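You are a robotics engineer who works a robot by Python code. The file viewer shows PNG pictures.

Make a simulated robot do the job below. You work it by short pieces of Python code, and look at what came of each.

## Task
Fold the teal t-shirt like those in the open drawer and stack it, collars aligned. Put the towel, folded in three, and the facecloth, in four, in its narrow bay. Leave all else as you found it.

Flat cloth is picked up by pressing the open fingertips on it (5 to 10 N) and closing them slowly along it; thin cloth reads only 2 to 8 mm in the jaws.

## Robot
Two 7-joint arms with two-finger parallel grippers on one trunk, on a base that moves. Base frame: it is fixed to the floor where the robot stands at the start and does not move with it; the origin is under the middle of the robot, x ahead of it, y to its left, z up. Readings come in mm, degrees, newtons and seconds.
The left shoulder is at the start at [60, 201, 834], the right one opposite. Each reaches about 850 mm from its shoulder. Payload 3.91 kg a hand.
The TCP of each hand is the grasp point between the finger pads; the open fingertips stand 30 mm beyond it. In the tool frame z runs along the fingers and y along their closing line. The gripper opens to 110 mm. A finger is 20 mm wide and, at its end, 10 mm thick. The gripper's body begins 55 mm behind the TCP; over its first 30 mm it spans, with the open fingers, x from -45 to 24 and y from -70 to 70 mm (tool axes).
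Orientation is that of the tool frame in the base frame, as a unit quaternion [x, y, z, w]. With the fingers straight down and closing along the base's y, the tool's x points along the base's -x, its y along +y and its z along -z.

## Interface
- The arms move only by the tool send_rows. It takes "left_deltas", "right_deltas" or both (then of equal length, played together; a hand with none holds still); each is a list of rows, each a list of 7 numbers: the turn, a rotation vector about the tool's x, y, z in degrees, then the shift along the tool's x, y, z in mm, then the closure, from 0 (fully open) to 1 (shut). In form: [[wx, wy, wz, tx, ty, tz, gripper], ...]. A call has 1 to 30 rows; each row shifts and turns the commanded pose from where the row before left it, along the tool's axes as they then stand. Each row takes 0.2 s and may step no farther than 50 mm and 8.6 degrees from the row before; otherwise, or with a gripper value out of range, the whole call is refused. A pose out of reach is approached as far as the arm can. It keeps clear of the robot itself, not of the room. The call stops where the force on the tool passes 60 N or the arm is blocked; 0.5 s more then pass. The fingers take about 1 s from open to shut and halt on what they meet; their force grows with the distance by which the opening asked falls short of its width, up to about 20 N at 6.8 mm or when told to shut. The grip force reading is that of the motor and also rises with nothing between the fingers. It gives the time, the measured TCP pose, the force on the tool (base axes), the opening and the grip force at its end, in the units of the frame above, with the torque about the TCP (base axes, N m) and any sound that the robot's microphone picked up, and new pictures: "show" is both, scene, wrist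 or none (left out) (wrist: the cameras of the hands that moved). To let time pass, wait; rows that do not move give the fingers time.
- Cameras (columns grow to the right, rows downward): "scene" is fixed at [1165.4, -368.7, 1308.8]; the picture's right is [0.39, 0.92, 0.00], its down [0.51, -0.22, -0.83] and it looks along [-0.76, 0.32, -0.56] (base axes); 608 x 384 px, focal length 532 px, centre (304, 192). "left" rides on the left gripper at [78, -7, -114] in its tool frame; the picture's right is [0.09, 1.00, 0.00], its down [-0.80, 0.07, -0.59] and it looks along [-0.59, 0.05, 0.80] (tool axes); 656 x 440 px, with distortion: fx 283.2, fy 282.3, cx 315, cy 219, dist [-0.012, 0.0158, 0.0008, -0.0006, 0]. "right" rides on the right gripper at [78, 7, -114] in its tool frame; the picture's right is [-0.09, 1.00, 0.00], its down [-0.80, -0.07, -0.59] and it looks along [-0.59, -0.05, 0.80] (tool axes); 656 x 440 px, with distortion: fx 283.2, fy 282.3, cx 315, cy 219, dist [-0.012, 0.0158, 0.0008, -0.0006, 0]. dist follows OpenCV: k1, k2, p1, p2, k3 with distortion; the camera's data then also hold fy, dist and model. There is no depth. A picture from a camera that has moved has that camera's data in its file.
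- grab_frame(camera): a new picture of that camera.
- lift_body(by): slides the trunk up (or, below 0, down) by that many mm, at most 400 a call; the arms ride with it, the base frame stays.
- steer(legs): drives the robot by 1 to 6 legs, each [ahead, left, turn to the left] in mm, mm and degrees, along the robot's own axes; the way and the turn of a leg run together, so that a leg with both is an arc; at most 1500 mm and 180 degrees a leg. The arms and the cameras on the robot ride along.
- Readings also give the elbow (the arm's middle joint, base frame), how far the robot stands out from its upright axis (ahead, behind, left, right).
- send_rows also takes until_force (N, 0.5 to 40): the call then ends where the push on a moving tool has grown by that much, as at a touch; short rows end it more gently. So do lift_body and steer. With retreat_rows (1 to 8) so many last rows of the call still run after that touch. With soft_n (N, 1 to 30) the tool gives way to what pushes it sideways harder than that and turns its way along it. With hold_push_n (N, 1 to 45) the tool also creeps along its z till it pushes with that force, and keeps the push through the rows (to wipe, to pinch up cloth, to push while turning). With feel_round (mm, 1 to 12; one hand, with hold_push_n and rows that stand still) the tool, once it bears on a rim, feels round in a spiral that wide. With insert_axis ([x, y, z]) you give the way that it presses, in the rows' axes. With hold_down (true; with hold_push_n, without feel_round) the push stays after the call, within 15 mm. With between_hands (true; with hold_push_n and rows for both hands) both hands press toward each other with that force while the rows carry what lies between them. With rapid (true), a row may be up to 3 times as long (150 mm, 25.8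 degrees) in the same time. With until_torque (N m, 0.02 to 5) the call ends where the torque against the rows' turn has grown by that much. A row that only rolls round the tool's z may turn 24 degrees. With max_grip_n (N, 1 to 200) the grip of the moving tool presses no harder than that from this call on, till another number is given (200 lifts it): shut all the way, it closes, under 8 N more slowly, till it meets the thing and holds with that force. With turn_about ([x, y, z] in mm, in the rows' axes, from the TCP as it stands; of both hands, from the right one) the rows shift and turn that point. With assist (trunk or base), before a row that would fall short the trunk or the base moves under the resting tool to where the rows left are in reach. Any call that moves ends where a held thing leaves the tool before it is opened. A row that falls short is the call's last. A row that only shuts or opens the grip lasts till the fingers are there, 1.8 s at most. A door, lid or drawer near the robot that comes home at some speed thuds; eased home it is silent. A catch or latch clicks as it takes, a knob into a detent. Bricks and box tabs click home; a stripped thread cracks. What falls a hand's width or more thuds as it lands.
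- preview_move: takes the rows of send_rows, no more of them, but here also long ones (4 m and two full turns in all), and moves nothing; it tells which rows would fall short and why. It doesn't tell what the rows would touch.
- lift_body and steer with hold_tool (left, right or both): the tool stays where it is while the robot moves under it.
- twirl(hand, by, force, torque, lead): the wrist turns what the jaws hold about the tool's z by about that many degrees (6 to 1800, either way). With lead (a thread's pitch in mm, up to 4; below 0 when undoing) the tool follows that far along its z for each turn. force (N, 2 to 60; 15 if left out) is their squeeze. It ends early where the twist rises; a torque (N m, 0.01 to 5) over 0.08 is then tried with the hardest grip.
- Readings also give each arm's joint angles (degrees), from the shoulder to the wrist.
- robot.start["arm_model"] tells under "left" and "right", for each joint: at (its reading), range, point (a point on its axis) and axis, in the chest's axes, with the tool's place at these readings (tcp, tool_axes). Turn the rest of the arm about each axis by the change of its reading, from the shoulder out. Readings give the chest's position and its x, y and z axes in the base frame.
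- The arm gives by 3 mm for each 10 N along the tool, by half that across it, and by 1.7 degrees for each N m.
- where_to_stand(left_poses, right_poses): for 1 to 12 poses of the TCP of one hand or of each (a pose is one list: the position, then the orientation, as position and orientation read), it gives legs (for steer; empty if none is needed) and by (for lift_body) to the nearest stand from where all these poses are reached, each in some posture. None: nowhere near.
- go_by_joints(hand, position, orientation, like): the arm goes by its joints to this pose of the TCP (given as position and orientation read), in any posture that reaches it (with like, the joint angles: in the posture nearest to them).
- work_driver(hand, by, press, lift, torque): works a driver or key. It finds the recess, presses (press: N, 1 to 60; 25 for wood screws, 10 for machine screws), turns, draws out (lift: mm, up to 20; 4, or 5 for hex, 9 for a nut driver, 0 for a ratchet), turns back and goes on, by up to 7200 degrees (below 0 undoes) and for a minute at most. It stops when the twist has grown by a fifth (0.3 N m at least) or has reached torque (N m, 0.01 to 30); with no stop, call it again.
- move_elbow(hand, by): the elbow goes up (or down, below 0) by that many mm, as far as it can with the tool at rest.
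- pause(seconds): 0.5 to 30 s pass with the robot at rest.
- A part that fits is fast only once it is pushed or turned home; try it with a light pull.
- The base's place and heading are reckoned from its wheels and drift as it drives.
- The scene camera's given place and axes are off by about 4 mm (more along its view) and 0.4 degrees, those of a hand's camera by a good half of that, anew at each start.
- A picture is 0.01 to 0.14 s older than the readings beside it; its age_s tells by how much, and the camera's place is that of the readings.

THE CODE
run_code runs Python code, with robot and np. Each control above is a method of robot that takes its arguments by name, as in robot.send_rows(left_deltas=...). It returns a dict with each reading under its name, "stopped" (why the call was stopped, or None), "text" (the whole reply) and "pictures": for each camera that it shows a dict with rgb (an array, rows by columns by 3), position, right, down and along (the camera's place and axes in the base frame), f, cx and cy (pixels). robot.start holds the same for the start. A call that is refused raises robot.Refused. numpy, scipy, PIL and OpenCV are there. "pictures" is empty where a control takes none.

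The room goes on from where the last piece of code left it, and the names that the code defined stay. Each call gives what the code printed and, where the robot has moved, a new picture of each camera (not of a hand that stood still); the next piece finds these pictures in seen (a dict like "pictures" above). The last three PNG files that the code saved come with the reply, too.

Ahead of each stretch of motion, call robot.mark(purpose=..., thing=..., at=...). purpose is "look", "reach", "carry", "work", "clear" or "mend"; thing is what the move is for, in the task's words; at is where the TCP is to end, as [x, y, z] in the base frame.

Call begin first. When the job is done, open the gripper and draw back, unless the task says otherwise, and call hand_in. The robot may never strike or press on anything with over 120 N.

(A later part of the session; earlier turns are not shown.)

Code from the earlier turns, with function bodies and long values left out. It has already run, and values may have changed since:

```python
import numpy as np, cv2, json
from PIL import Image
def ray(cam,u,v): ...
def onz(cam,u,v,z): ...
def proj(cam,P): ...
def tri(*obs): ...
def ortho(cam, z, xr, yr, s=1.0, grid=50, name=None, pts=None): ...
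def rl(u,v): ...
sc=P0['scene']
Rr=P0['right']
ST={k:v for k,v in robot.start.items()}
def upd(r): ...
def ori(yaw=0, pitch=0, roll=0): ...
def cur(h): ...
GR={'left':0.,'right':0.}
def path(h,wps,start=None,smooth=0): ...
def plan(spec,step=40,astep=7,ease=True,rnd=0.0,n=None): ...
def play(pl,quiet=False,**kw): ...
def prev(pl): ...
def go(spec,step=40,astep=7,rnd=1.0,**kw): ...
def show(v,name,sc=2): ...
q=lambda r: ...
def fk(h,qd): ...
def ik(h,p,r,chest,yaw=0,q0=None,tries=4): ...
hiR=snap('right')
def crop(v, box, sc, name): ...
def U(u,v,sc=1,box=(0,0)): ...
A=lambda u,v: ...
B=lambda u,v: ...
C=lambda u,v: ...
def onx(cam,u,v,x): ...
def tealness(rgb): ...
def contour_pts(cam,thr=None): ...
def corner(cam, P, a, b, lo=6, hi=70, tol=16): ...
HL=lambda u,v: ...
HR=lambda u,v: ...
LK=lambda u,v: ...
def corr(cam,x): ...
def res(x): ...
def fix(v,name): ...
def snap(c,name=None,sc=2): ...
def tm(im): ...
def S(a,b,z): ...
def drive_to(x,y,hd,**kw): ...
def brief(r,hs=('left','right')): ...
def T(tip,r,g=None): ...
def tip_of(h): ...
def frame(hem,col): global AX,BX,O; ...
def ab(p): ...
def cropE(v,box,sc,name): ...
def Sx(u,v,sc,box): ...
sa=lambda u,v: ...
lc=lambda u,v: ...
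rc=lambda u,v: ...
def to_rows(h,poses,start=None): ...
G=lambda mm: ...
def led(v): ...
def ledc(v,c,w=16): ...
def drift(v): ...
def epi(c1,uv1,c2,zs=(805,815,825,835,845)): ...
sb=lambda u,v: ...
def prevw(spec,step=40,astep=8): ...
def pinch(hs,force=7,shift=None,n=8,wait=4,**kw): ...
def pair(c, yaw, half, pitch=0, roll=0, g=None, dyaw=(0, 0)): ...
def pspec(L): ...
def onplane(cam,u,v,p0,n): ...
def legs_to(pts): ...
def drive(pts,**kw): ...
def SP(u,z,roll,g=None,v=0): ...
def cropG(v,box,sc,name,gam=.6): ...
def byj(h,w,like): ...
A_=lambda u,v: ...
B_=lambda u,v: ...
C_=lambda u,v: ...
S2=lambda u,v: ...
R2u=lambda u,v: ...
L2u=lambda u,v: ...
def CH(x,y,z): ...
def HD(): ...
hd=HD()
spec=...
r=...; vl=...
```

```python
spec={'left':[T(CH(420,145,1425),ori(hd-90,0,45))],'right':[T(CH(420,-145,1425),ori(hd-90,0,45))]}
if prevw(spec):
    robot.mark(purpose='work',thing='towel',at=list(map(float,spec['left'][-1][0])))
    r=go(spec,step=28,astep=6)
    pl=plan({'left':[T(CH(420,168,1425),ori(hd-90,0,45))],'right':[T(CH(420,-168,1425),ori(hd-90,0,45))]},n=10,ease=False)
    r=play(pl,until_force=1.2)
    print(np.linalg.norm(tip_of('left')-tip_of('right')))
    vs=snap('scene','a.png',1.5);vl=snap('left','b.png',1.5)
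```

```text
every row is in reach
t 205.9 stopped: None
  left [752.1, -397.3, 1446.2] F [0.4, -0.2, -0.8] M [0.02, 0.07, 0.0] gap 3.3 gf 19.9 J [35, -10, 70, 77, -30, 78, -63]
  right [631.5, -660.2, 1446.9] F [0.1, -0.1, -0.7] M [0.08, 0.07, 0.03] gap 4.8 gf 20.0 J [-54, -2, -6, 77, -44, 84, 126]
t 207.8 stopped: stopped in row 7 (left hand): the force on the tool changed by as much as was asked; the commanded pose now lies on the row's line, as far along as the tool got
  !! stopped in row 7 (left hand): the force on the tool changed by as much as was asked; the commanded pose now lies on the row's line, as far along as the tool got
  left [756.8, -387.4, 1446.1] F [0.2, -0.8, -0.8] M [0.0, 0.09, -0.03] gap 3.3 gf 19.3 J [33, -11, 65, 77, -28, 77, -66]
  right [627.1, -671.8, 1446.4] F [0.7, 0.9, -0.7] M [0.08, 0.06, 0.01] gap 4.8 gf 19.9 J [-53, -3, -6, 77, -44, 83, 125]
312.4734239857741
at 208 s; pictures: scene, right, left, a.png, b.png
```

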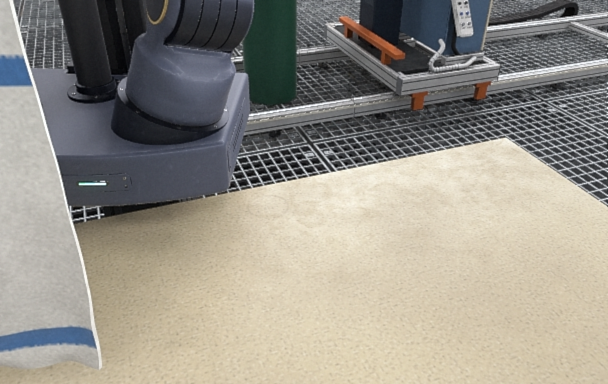

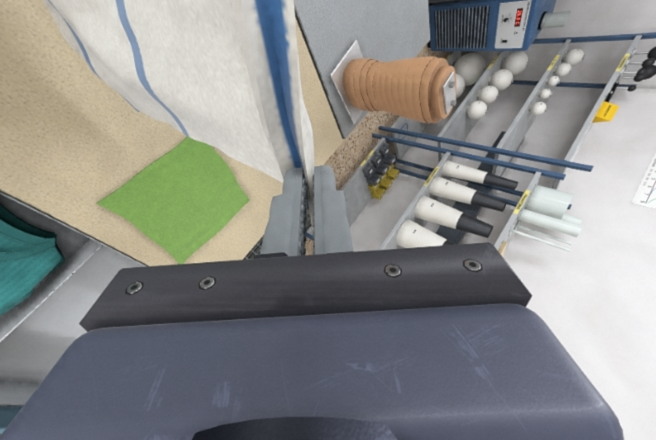

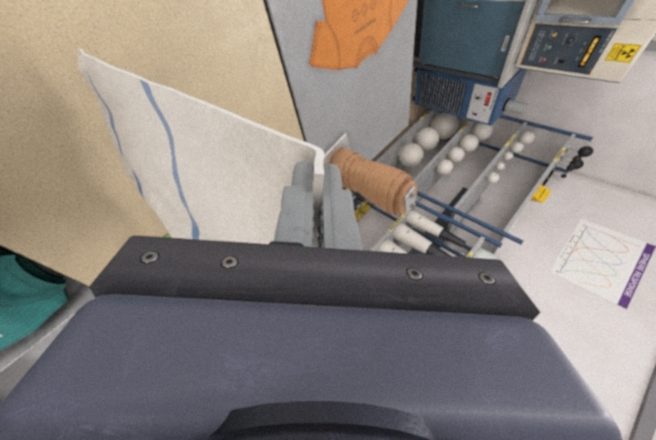

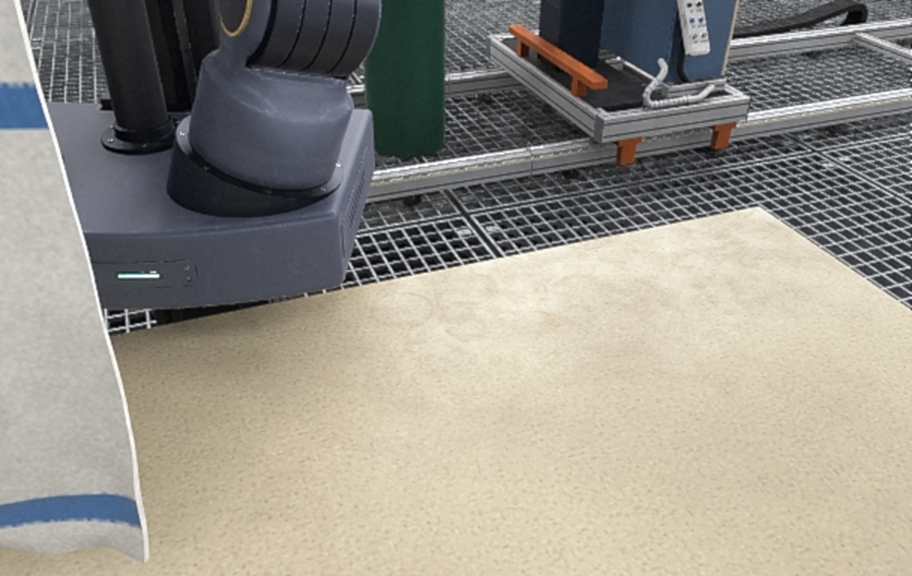

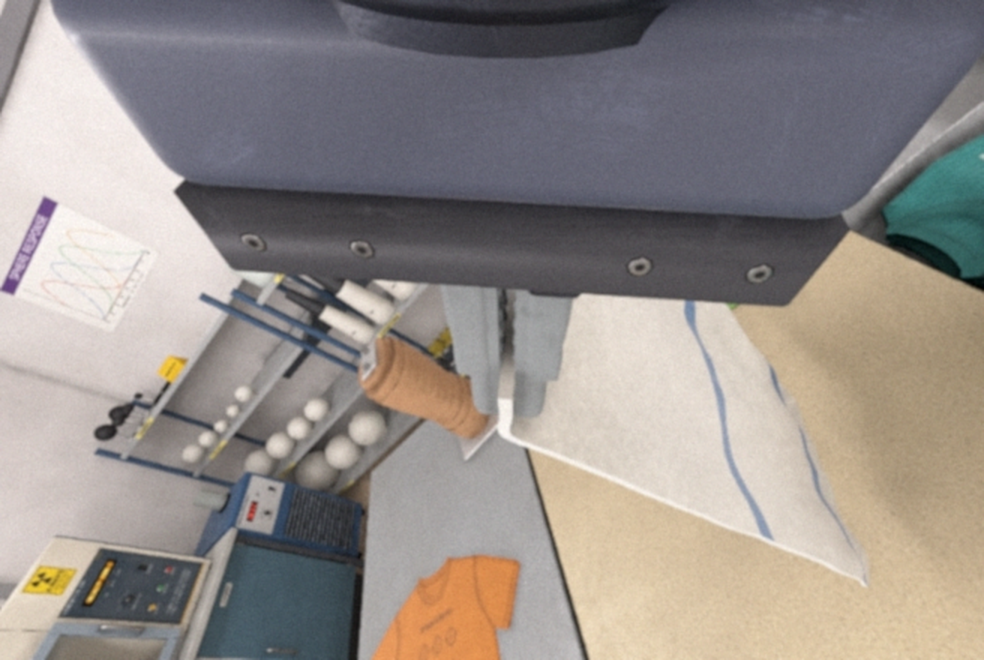

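```python
robot.mark(purpose='carry',thing='towel',at=[600,0,1446])
r=drive([(195,-130,-2.3)])
r=upd(robot.pause(seconds=1))
vs=snap('scene','a.png');vl=snap('left','b.png');vr=snap('right','c.png');print(tip_of('left'),tip_of('right'))
```

```text
base [192.9, -125.0, -2.3]
t 210.5 stopped: None
  left [600.7, 14.8, 1445.9] F [0.5, -0.5, -0.7] M [0.03, 0.03, -0.04] gap 3.3 gf 20.2 J [33, -11, 65, 77, -28, 77, -65]
  right [590.0, -296.9, 1446.1] F [0.0, 0.8, -0.9] M [0.07, -0.02, -0.03] gap 4.8 gf 19.9 J [-53, -4, -6, 78, -44, 83, 125]
[ 622.02139112   13.87813805 1424.70410779] [ 611.55010516 -297.96756071 1424.83856937]
at 213 s; pictures: scene, right, left, a.png, b.png, c.png
```

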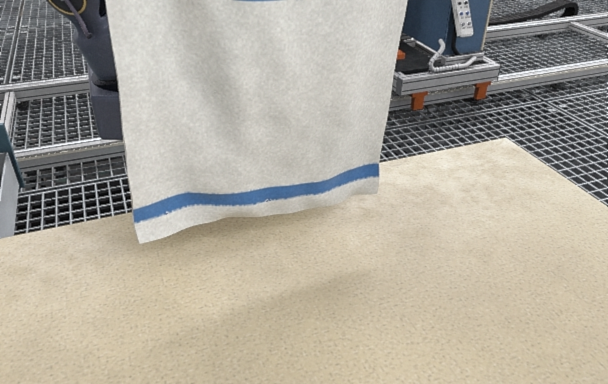

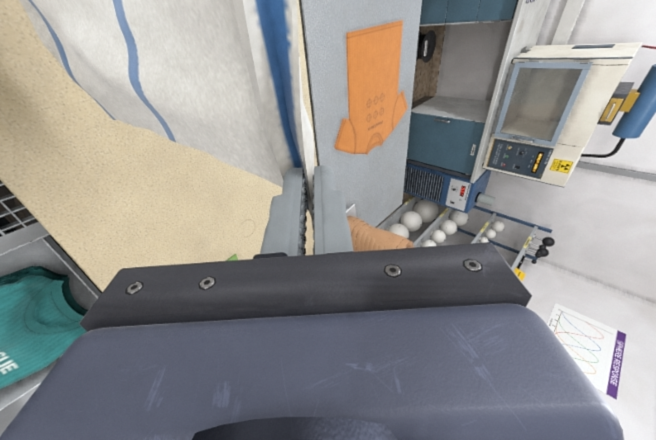

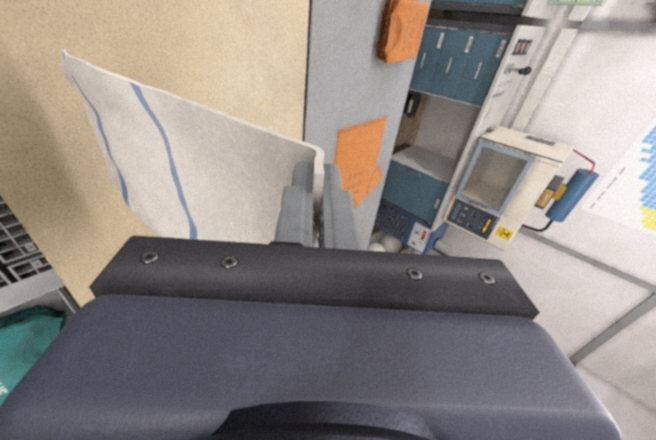

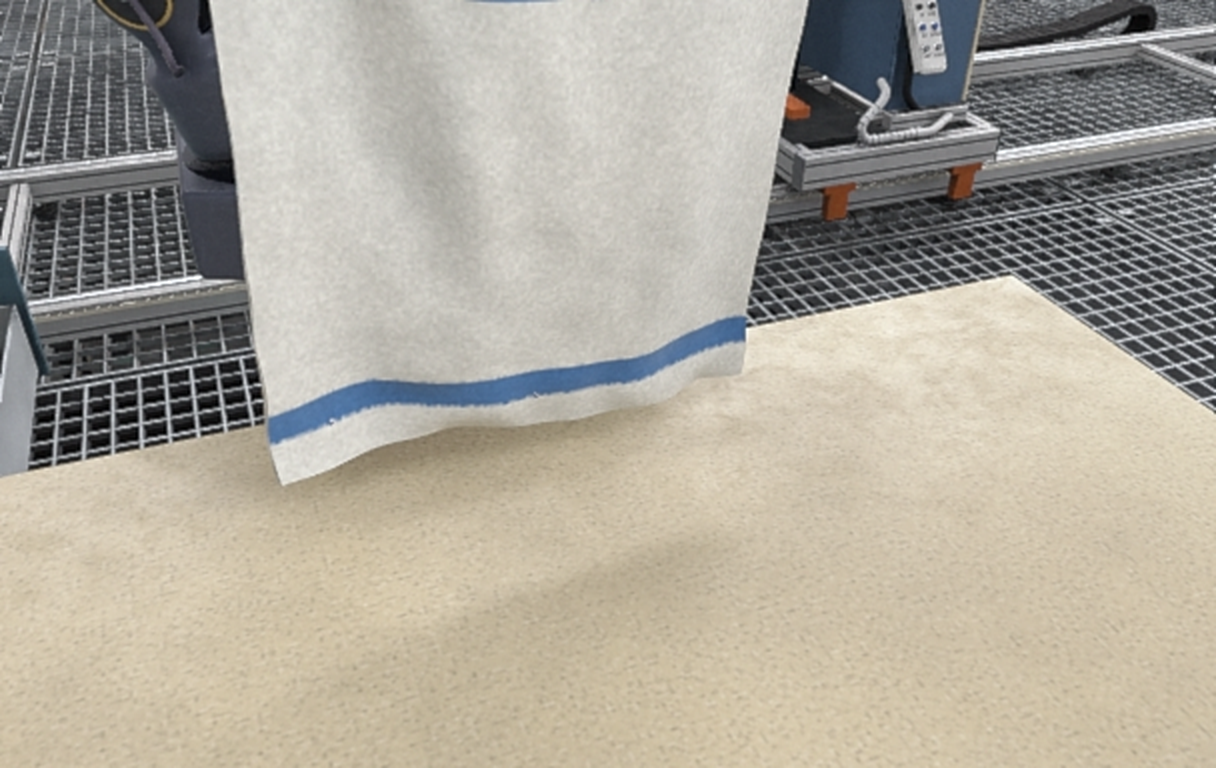

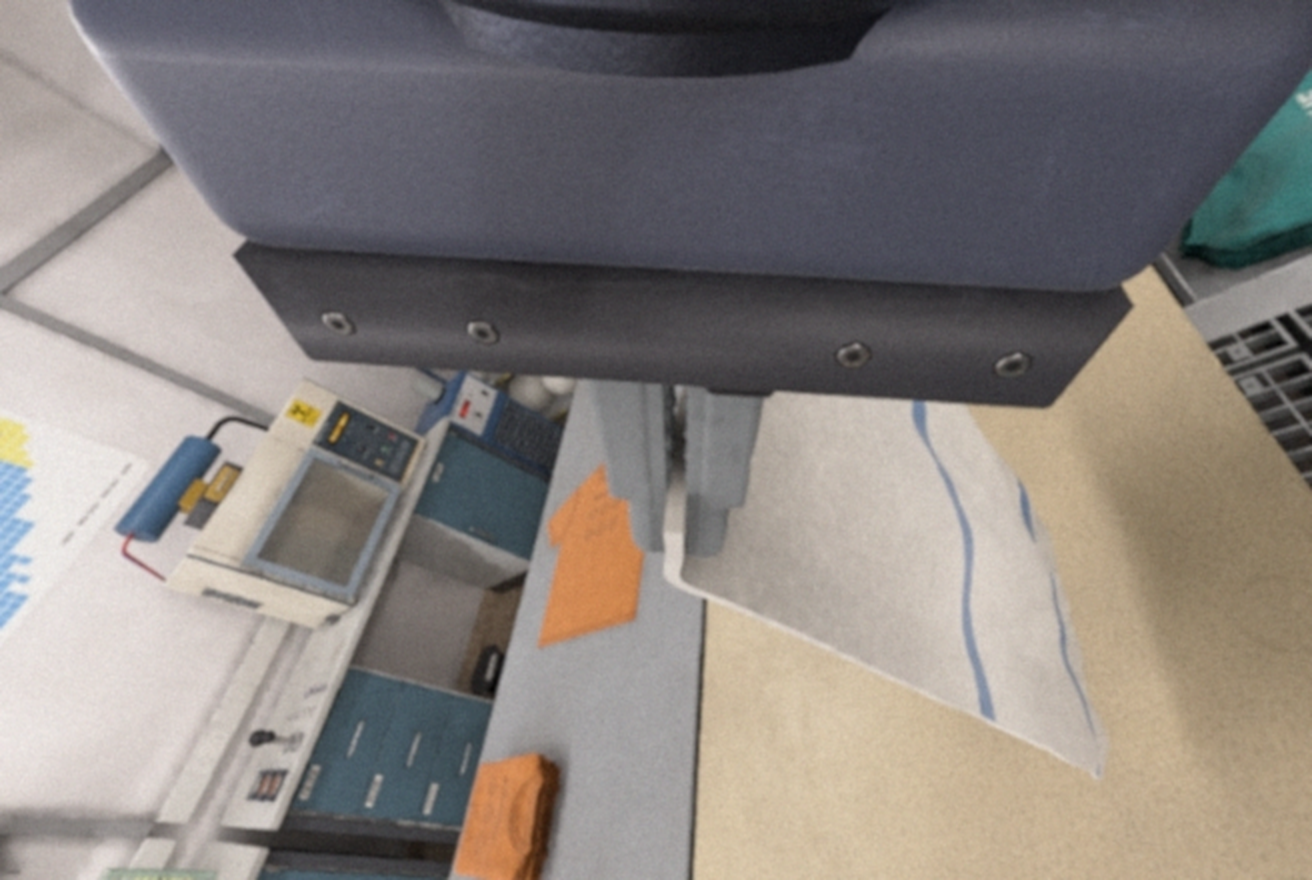

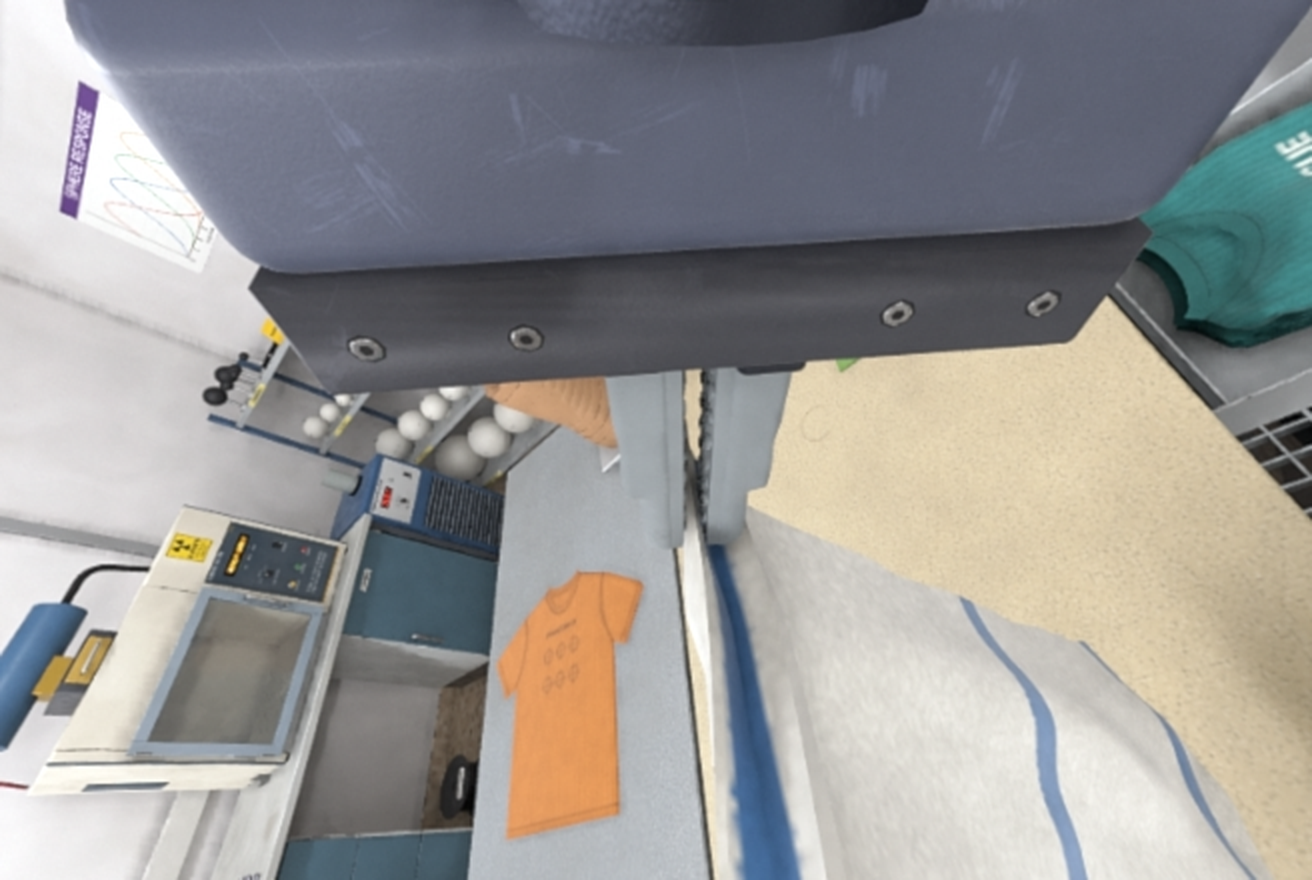

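```python
print(tri(S2(742,373),L2u(1100,778)))
```

```text
(array([645. , -12.7, 895.8]), [23.4, 23.4])
at 213 s; pictures: none, as the robot has not moved
```

```python
vs=snap('scene','s.png',2);vl=snap('left','l.png',2);vr=snap('right','r.png',2)
print(tip_of('left'),tip_of('right'))
```

```text
[ 622.02139112   13.87813805 1424.70410779] [ 611.55010516 -297.96756071 1424.83856937]
at 217 s; pictures: s.png, l.png, r.png
```

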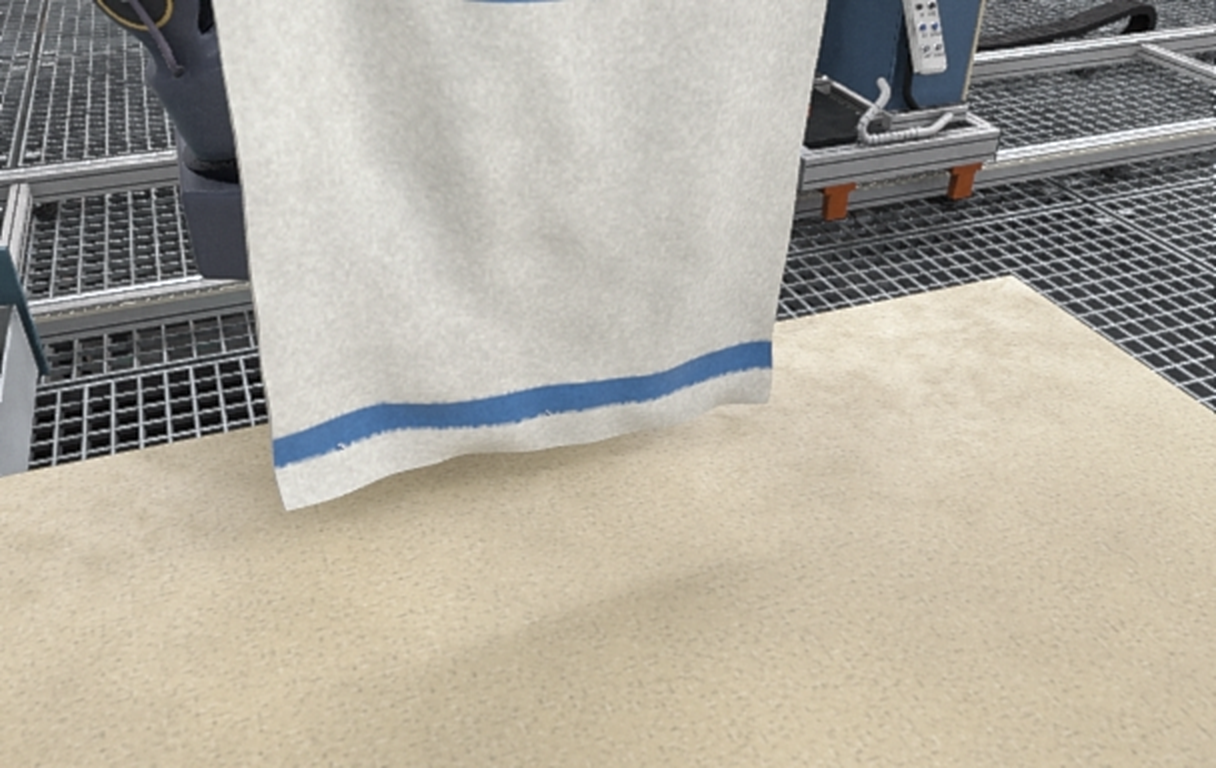

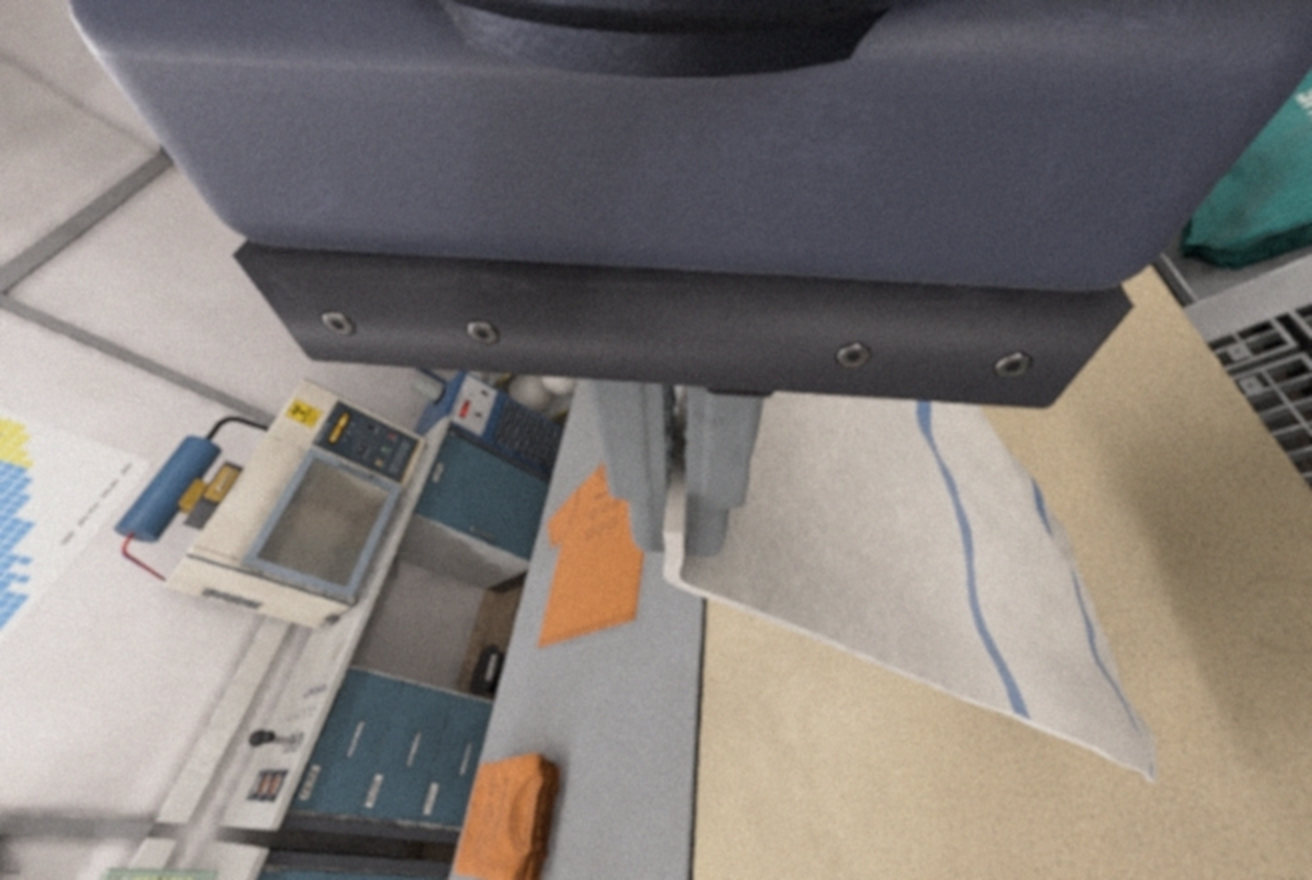

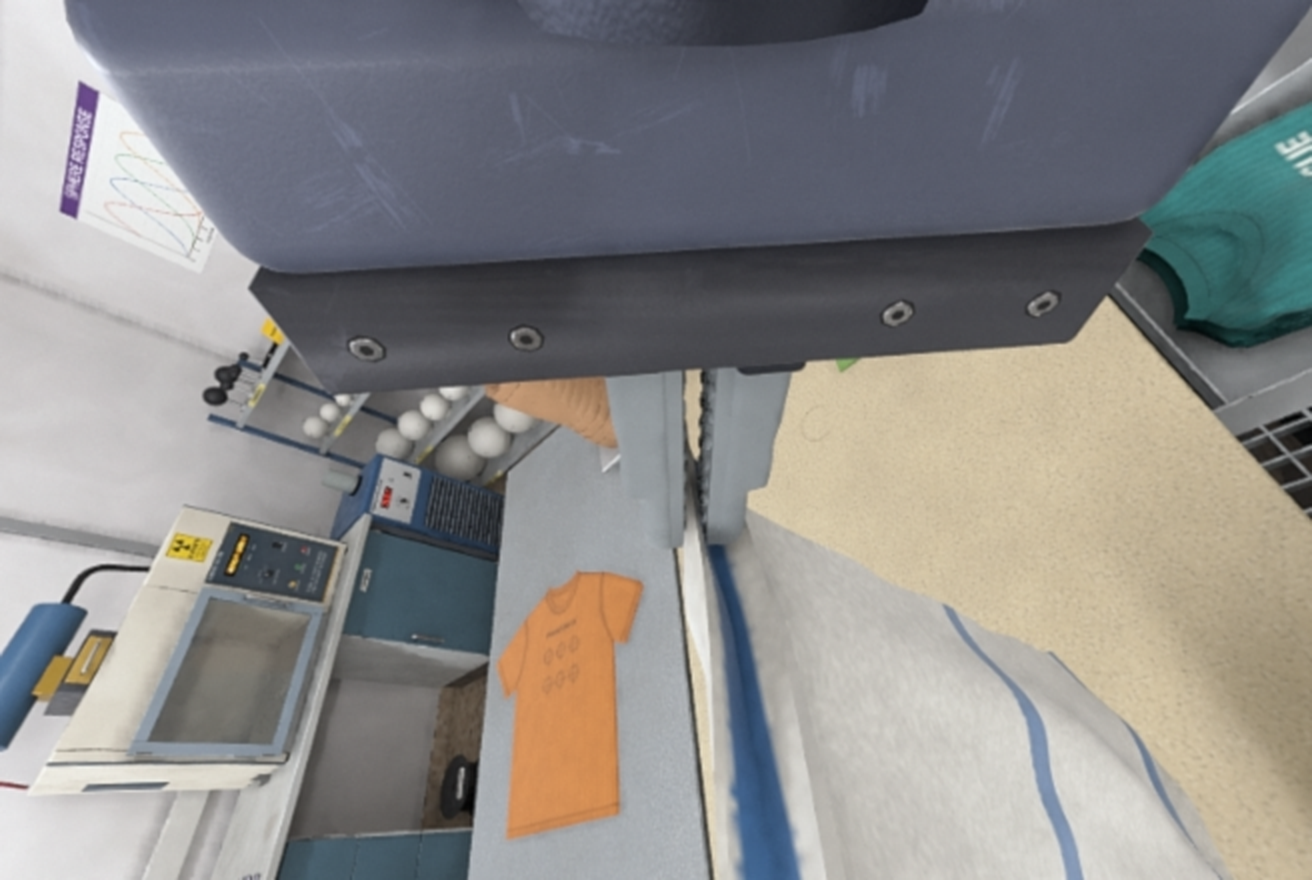

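```python
print(tri(S2(769,403),L2u(1153,780)))
print(tri(S2(772,355),L2u(1147,742)))
print(tri(S2(274,452),R2u(1052,653)))
# ray intersections with vertical plane through fingertips
def onx(cam,u,v,x):
    o,d=ray(cam,u,v);return (o+d*(x-o[0])/d[0]).round(1)
for x in (580,600,620,640): print(x,onx(*S2(287,510),x),onx(*S2(769,403),x),onx(*S2(520,0),x),onx(*S2(520,400),x),onx(*S2(520,452),x))
print(ST['left_joint angles'],ST['right_joint angles'],ST['left_elbow'],ST['right_elbow'],ST['chest position'])
```

```text
(array([626.8,   0.9, 856.9]), [3.7, 3.7])
(array([619.9, -10.1, 899.3]), [7.5, 7.5])
(array([ 644.8, -341.9,  926.8]), [6.6, 6.6])
580 [ 580.  -345.8  832.7] [580.   27.8 820.1] [ 580.  -167.6 1148.4] [ 580.  -178.6  878.1] [ 580.  -180.5  832.8]
600 [ 600.  -346.4  848.8] [600.   14.4 836.6] [ 600.  -174.3 1153.7] [ 600.  -185.   892.6] [ 600.  -186.8  848.9]
620 [ 620.  -347.1  864.9] [620.    1.  853.1] [ 620.  -181.1 1159. ] [ 620.  -191.4  907.1] [ 620.  -193.1  865. ]
640 [ 640.  -347.8  881. ] [640.  -12.5 869.7] [ 640.  -187.8 1164.3] [ 640.  -197.8  921.7] [ 640.  -199.4  881.1]
[33.4, -10.7, 65.3, 77.3, -28.1, 76.6, -65.0] [-53.2, -3.5, -6.2, 77.7, -44.1, 83.3, 124.9] [213.0, 155.0, 1448.0] [233.0, -462.0, 1435.0] [197.0, -128.0, 1123.8]
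at 217 s; pictures: none, as the robot has not moved
```

```python
for k,v in ST.items():
    if k not in('text','arm_model','pictures') and not isinstance(v,dict): print(k,str(v)[:200])
for nm in ['sc','L','Rr','hiL','hiR','look1','nsc','sc2','n2','c2','v0']:
    v=globals()[nm];print(nm,v['position'],v['along'].round(2),v['rgb'].shape)
show(Rr,'a.png',2);show(hiR,'b.png',2);show(sc,'c.png',2)
```

```text
stopped None
clock 211.6
left_position [600.8, 14.5, 1445.9]
left_orientation [0.663, 0.644, 0.267, 0.275]
left_force [0.5, -0.5, -0.9]
left_moment [0.03, 0.02, -0.03]
left_finger_gap 3.3
left_grip_force 20.1
left_joint angles [33.4, -10.7, 65.3, 77.3, -28.1, 76.6, -65.0]
left_elbow [213.0, 155.0, 1448.0]
right_position [590.2, -297.2, 1445.9]
right_orientation [0.664, 0.641, 0.268, 0.278]
right_force [0.0, 0.6, -0.7]
right_moment [0.08, 0.01, -0.02]
right_finger_gap 4.8
right_grip_force 19.9
right_joint angles [-53.2, -3.5, -6.2, 77.7, -44.1, 83.3, 124.9]
right_elbow [233.0, -462.0, 1435.0]
trunk travel left (down, up) [-568.0, 22.0]
robot x, y, heading [192.9, -125.0, -2.3]
stands out [430.0, 290.0, 360.0, 410.0]
chest position [197.0, -128.0, 1123.8]
chest axes [[0.9994, -0.0332, -0.0008], [0.0332, 0.9994, 0.0001], [0.0008, -0.0001, 1.0]]
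right joints allow a turn about the tool's z of [40.0, -290.0]
left joints allow a turn about the tool's z of [110.0, -190.0]
left hand out of reach, approached as far as the arm can row 1 (row 1: the arm would meet the robot's body; short by 0.0 mm and 0.0 degrees)
left_mean force [0.54, -0.57, -0.83]
right_mean force [0.06, 0.67, -0.78]
stopped in row 7 (left hand) the force on the tool changed by as much as was asked; the commanded pose now lies on the row's line, as far along as the tool got
sc [1165.4 -368.7 1308.8] [-0.76  0.32 -0.56] (384, 608, 3)
L [ 341.1  144.4 1135.8] [ 0.59  0.05 -0.8 ] (440, 656, 3)
Rr [ 291.3 -244.5 1070.4] [ 0.59 -0.05 -0.8 ] (440, 656, 3)
hiL [ 341.5  144.4 1425.6] [ 0.59  0.05 -0.8 ] (440, 656, 3)
hiR [ 292.3 -244.5 1359.2] [ 0.59 -0.05 -0.8 ] (440, 656, 3)
look1 [ 270.  -472.7 1329.4] [ 0.07 -0.66 -0.75] (440, 656, 3)
nsc [1165.4 -368.7 1308.8] [-0.76  0.32 -0.56] (384, 608, 3)
sc2 [1165.4 -368.7 1018.5] [-0.76  0.32 -0.56] (384, 608, 3)
n2 [1165.25809789 -365.38712245 1303.72199184] [-0.76  0.33 -0.56] (384, 608, 3)
c2 [1165.25809789 -365.38712245 1013.42199184] [-0.76  0.33 -0.56] (384, 608, 3)
v0 [ 738.7680219  -567.38936165 1134.22542502] [ 0.09  0.58 -0.81] (440, 656, 3)
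at 217 s; pictures: a.png, b.png, c.png
```

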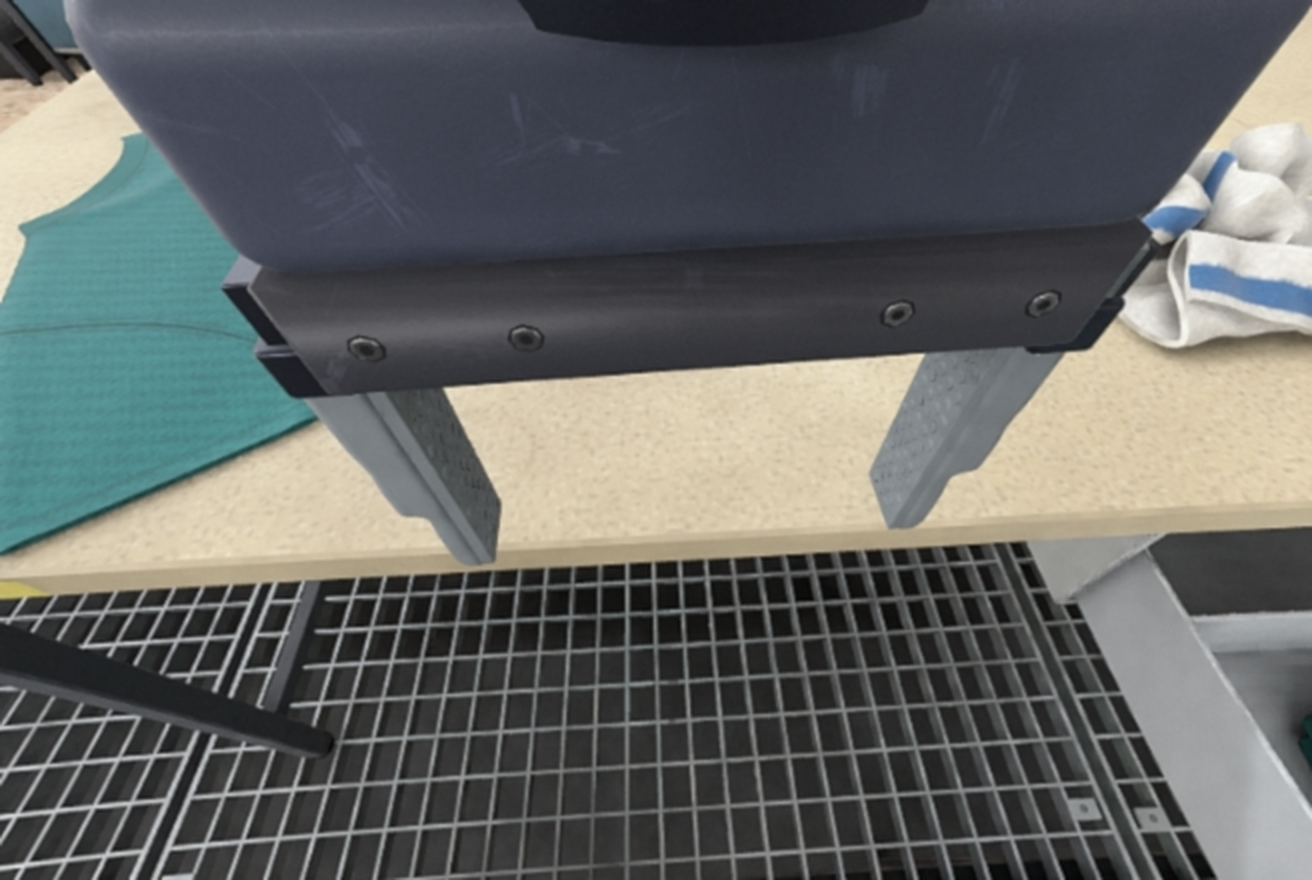

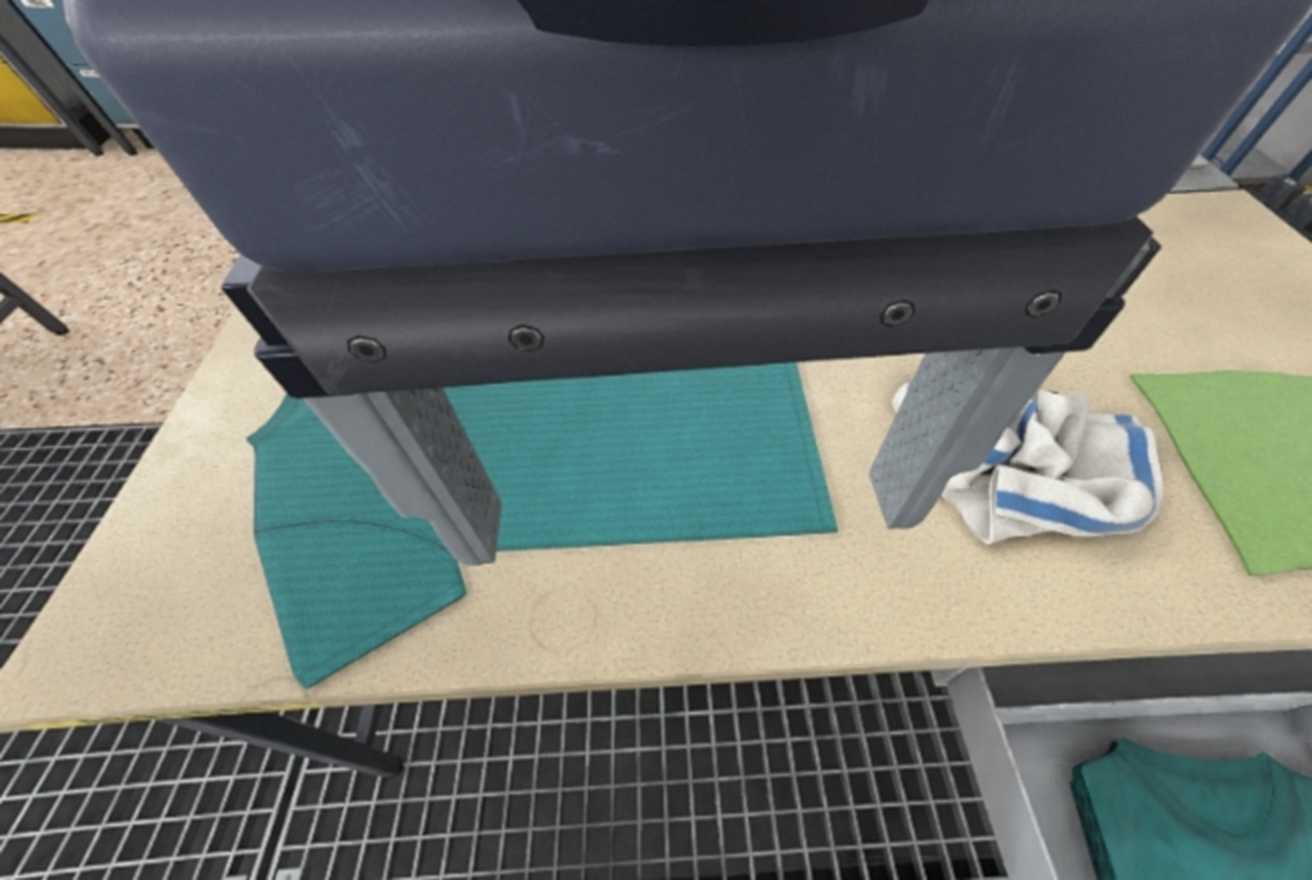

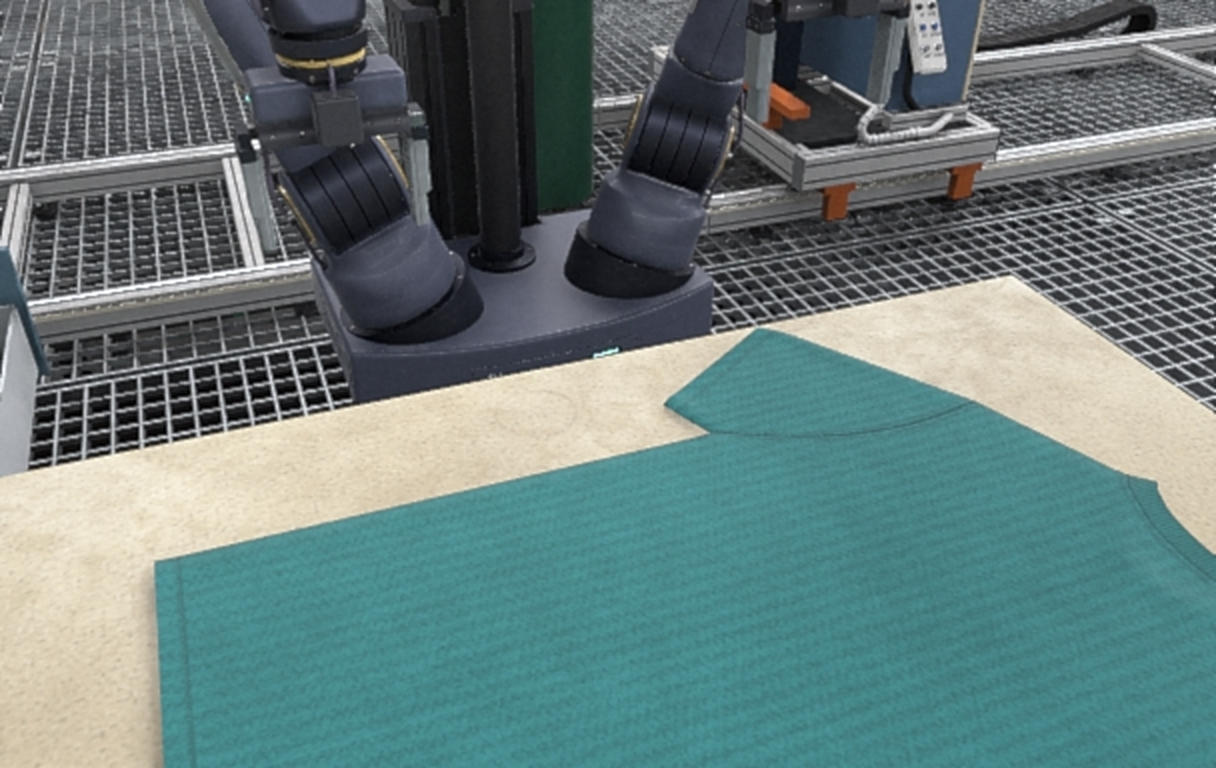

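```python
hd=HD()
def TW(x,z,roll,g=None,dr=(0,0),half=156,yc=0,rr=None):
    # both hands in the chest's axes; dr = (dx,dz) of the right hand against the left
    return (T(CH(x,yc+half,z),ori(hd-90,0,roll),g),T(CH(x+dr[0],yc-half,z+dr[1]),ori(hd-90,0,roll if rr is None else rr),g))
w=np.r_[np.arange(1,8),np.arange(6,0,-1)].astype(float);u=np.cumsum(w)/w.sum()
L1=[TW(420+270*a,1425-33*a,45+10*a,1.,(0,-18*a)) for a in u]
w=np.r_[.35,.7,np.ones(13),.7,.35];u=np.cumsum(w)/w.sum()
xs=np.interp(u,[0,.075,1],[690,675,295]);zs=np.interp(u,[0,.075,1],[1392,1354,972])
L2=[TW(x,z,55*(1-a)**1.0,1.,(0,-18)) for x,z,a in zip(xs,zs,u)]
pl=pspec(L1+L2);print(len(L1+L2))
prev(pl)
for nm,ww in [('apex',L2[-1]),('land',TW(450,820,-20)),('Bpinch',TW(682,802,0)),('Bland',TW(330,825,10)),('last',TW(315,802,0,half=115))]:
    print(nm,[ik(h,w_[0],w_[1],np.array(ST['chest position']),hd,q0=ST[h+'_joint angles']) for h,w_ in zip(('left','right'),ww)])
```

```text
30
every row is in reach
apex [(np.float64(0.0), array([ 29.,  22.,  52., 134., -47.,  52., -31.])), (np.float64(0.0), array([-29.,  18., -16., 135., -26.,  35., 126.]))]
land [(np.float64(0.0), array([ 18.,  66.,  31.,  85., -50.,  70., -51.])), (np.float64(0.0), array([ -2.,  61.,  -1.,  85., -21.,  58., 110.]))]
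Bpinch [(np.float64(0.0), array([  4.,  87.,  23.,  28., -46.,  72., -75.])), (np.float64(0.0), array([ -3.,  86.,  -7.,  28., -14.,  68.,  98.]))]
Bland [(np.float64(0.0), array([  27.,   54.,   34.,  136., -110.,   49.,   13.])), (np.float64(0.0), array([-35.,  54., -33., 136., -24., -11., 128.]))]
last [(np.float64(0.0), array([ 21.,  63.,  35., 128., -96.,  51.,   6.])), (np.float64(0.0), array([-30.,  57., -20., 128., -33.,   4., 141.]))]
at 217 s; pictures: scene
```

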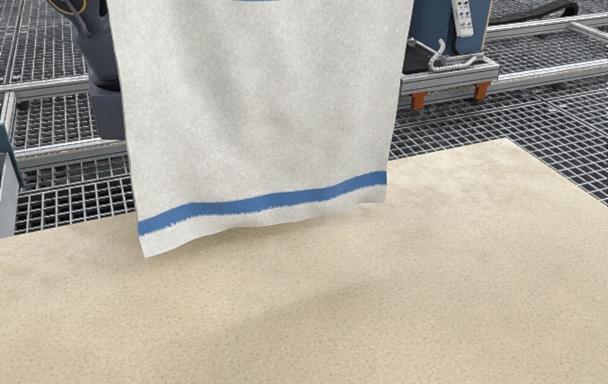

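```python
print(tip_of('left'),tip_of('right'))
robot.mark(purpose='work',thing='towel',at=list(map(float,L2[-1][0][0])))
r=play(pl)
print(tip_of('left'),tip_of('right'),r['left_elbow'],r['right_elbow'],r['chest position'])
vs=snap('scene');vl=snap('left');vr=snap('right')
im=ortho(vs,803,(400,1000),(-450,150),s=1.4,name='a.png')
```

```text
[ 622.02139112   13.87813805 1424.70410779] [ 611.55010516 -297.96756071 1424.83856937]
t 223.5 stopped: None
  left [497.2, 18.7, 1002.0] F [0.7, -1.1, -0.4] M [0.04, 0.05, 0.01] gap 3.3 gf 19.5 J [41, 30, 68, 134, -55, 60, -23]
  right [487.0, -292.7, 984.1] F [0.3, 0.8, -0.3] M [0.06, -0.04, 0.0] gap 4.8 gf 19.5 J [-32, 18, -18, 136, -25, 35, 126]
[497.2  18.7 972. ] [ 487.04170054 -292.74314056  954.10006   ] [396.0, 270.0, 1363.0] [336.0, -393.0, 1445.0] [197.6, -127.6, 1124.1]
at 224 s; pictures: scene, right, left, a.png
```

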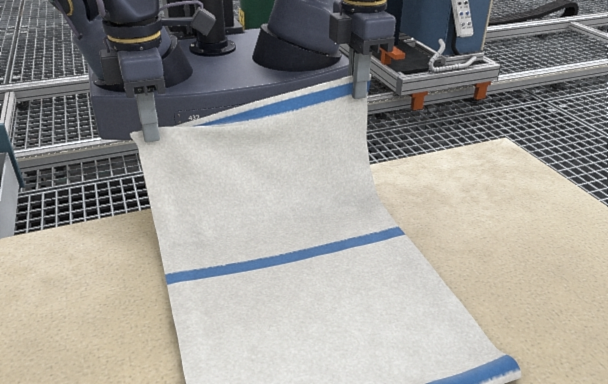

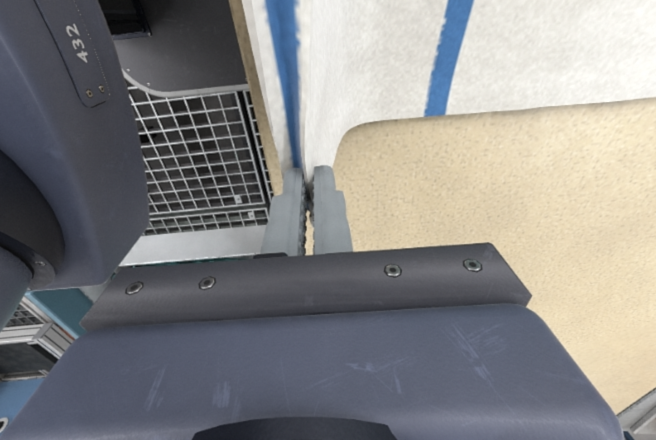

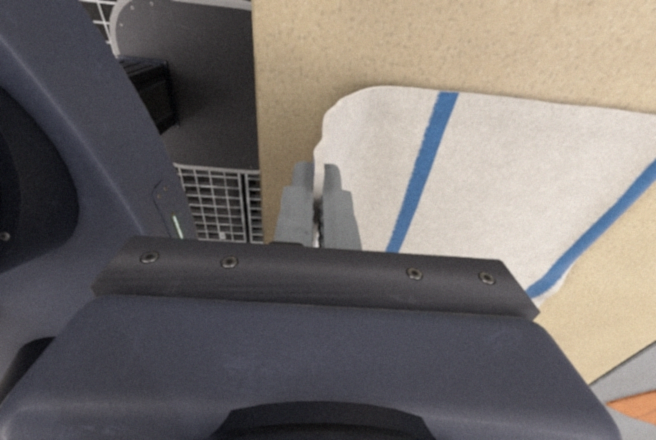

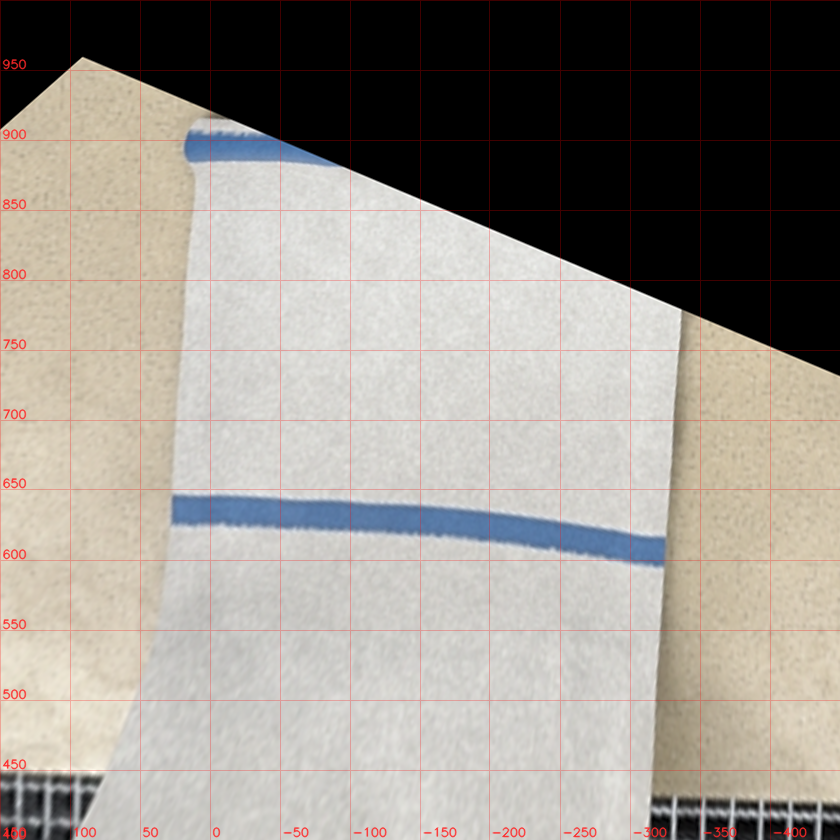

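```python
def big(v,box,sc,name,rot=False):
    im=Image.fromarray(v['rgb']).crop(box);im=im.resize((im.width*sc,im.height*sc),Image.BICUBIC)
    if rot: im=im.rotate(180)
    im.save(name)
big(vs,(380,300,560,384),6,'a.png');big(vl,(480,90,656,340),4,'b.png');big(vs,(110,50,400,200),4,'c.png')
```

```text
at 224 s; pictures: a.png, b.png, c.png
```

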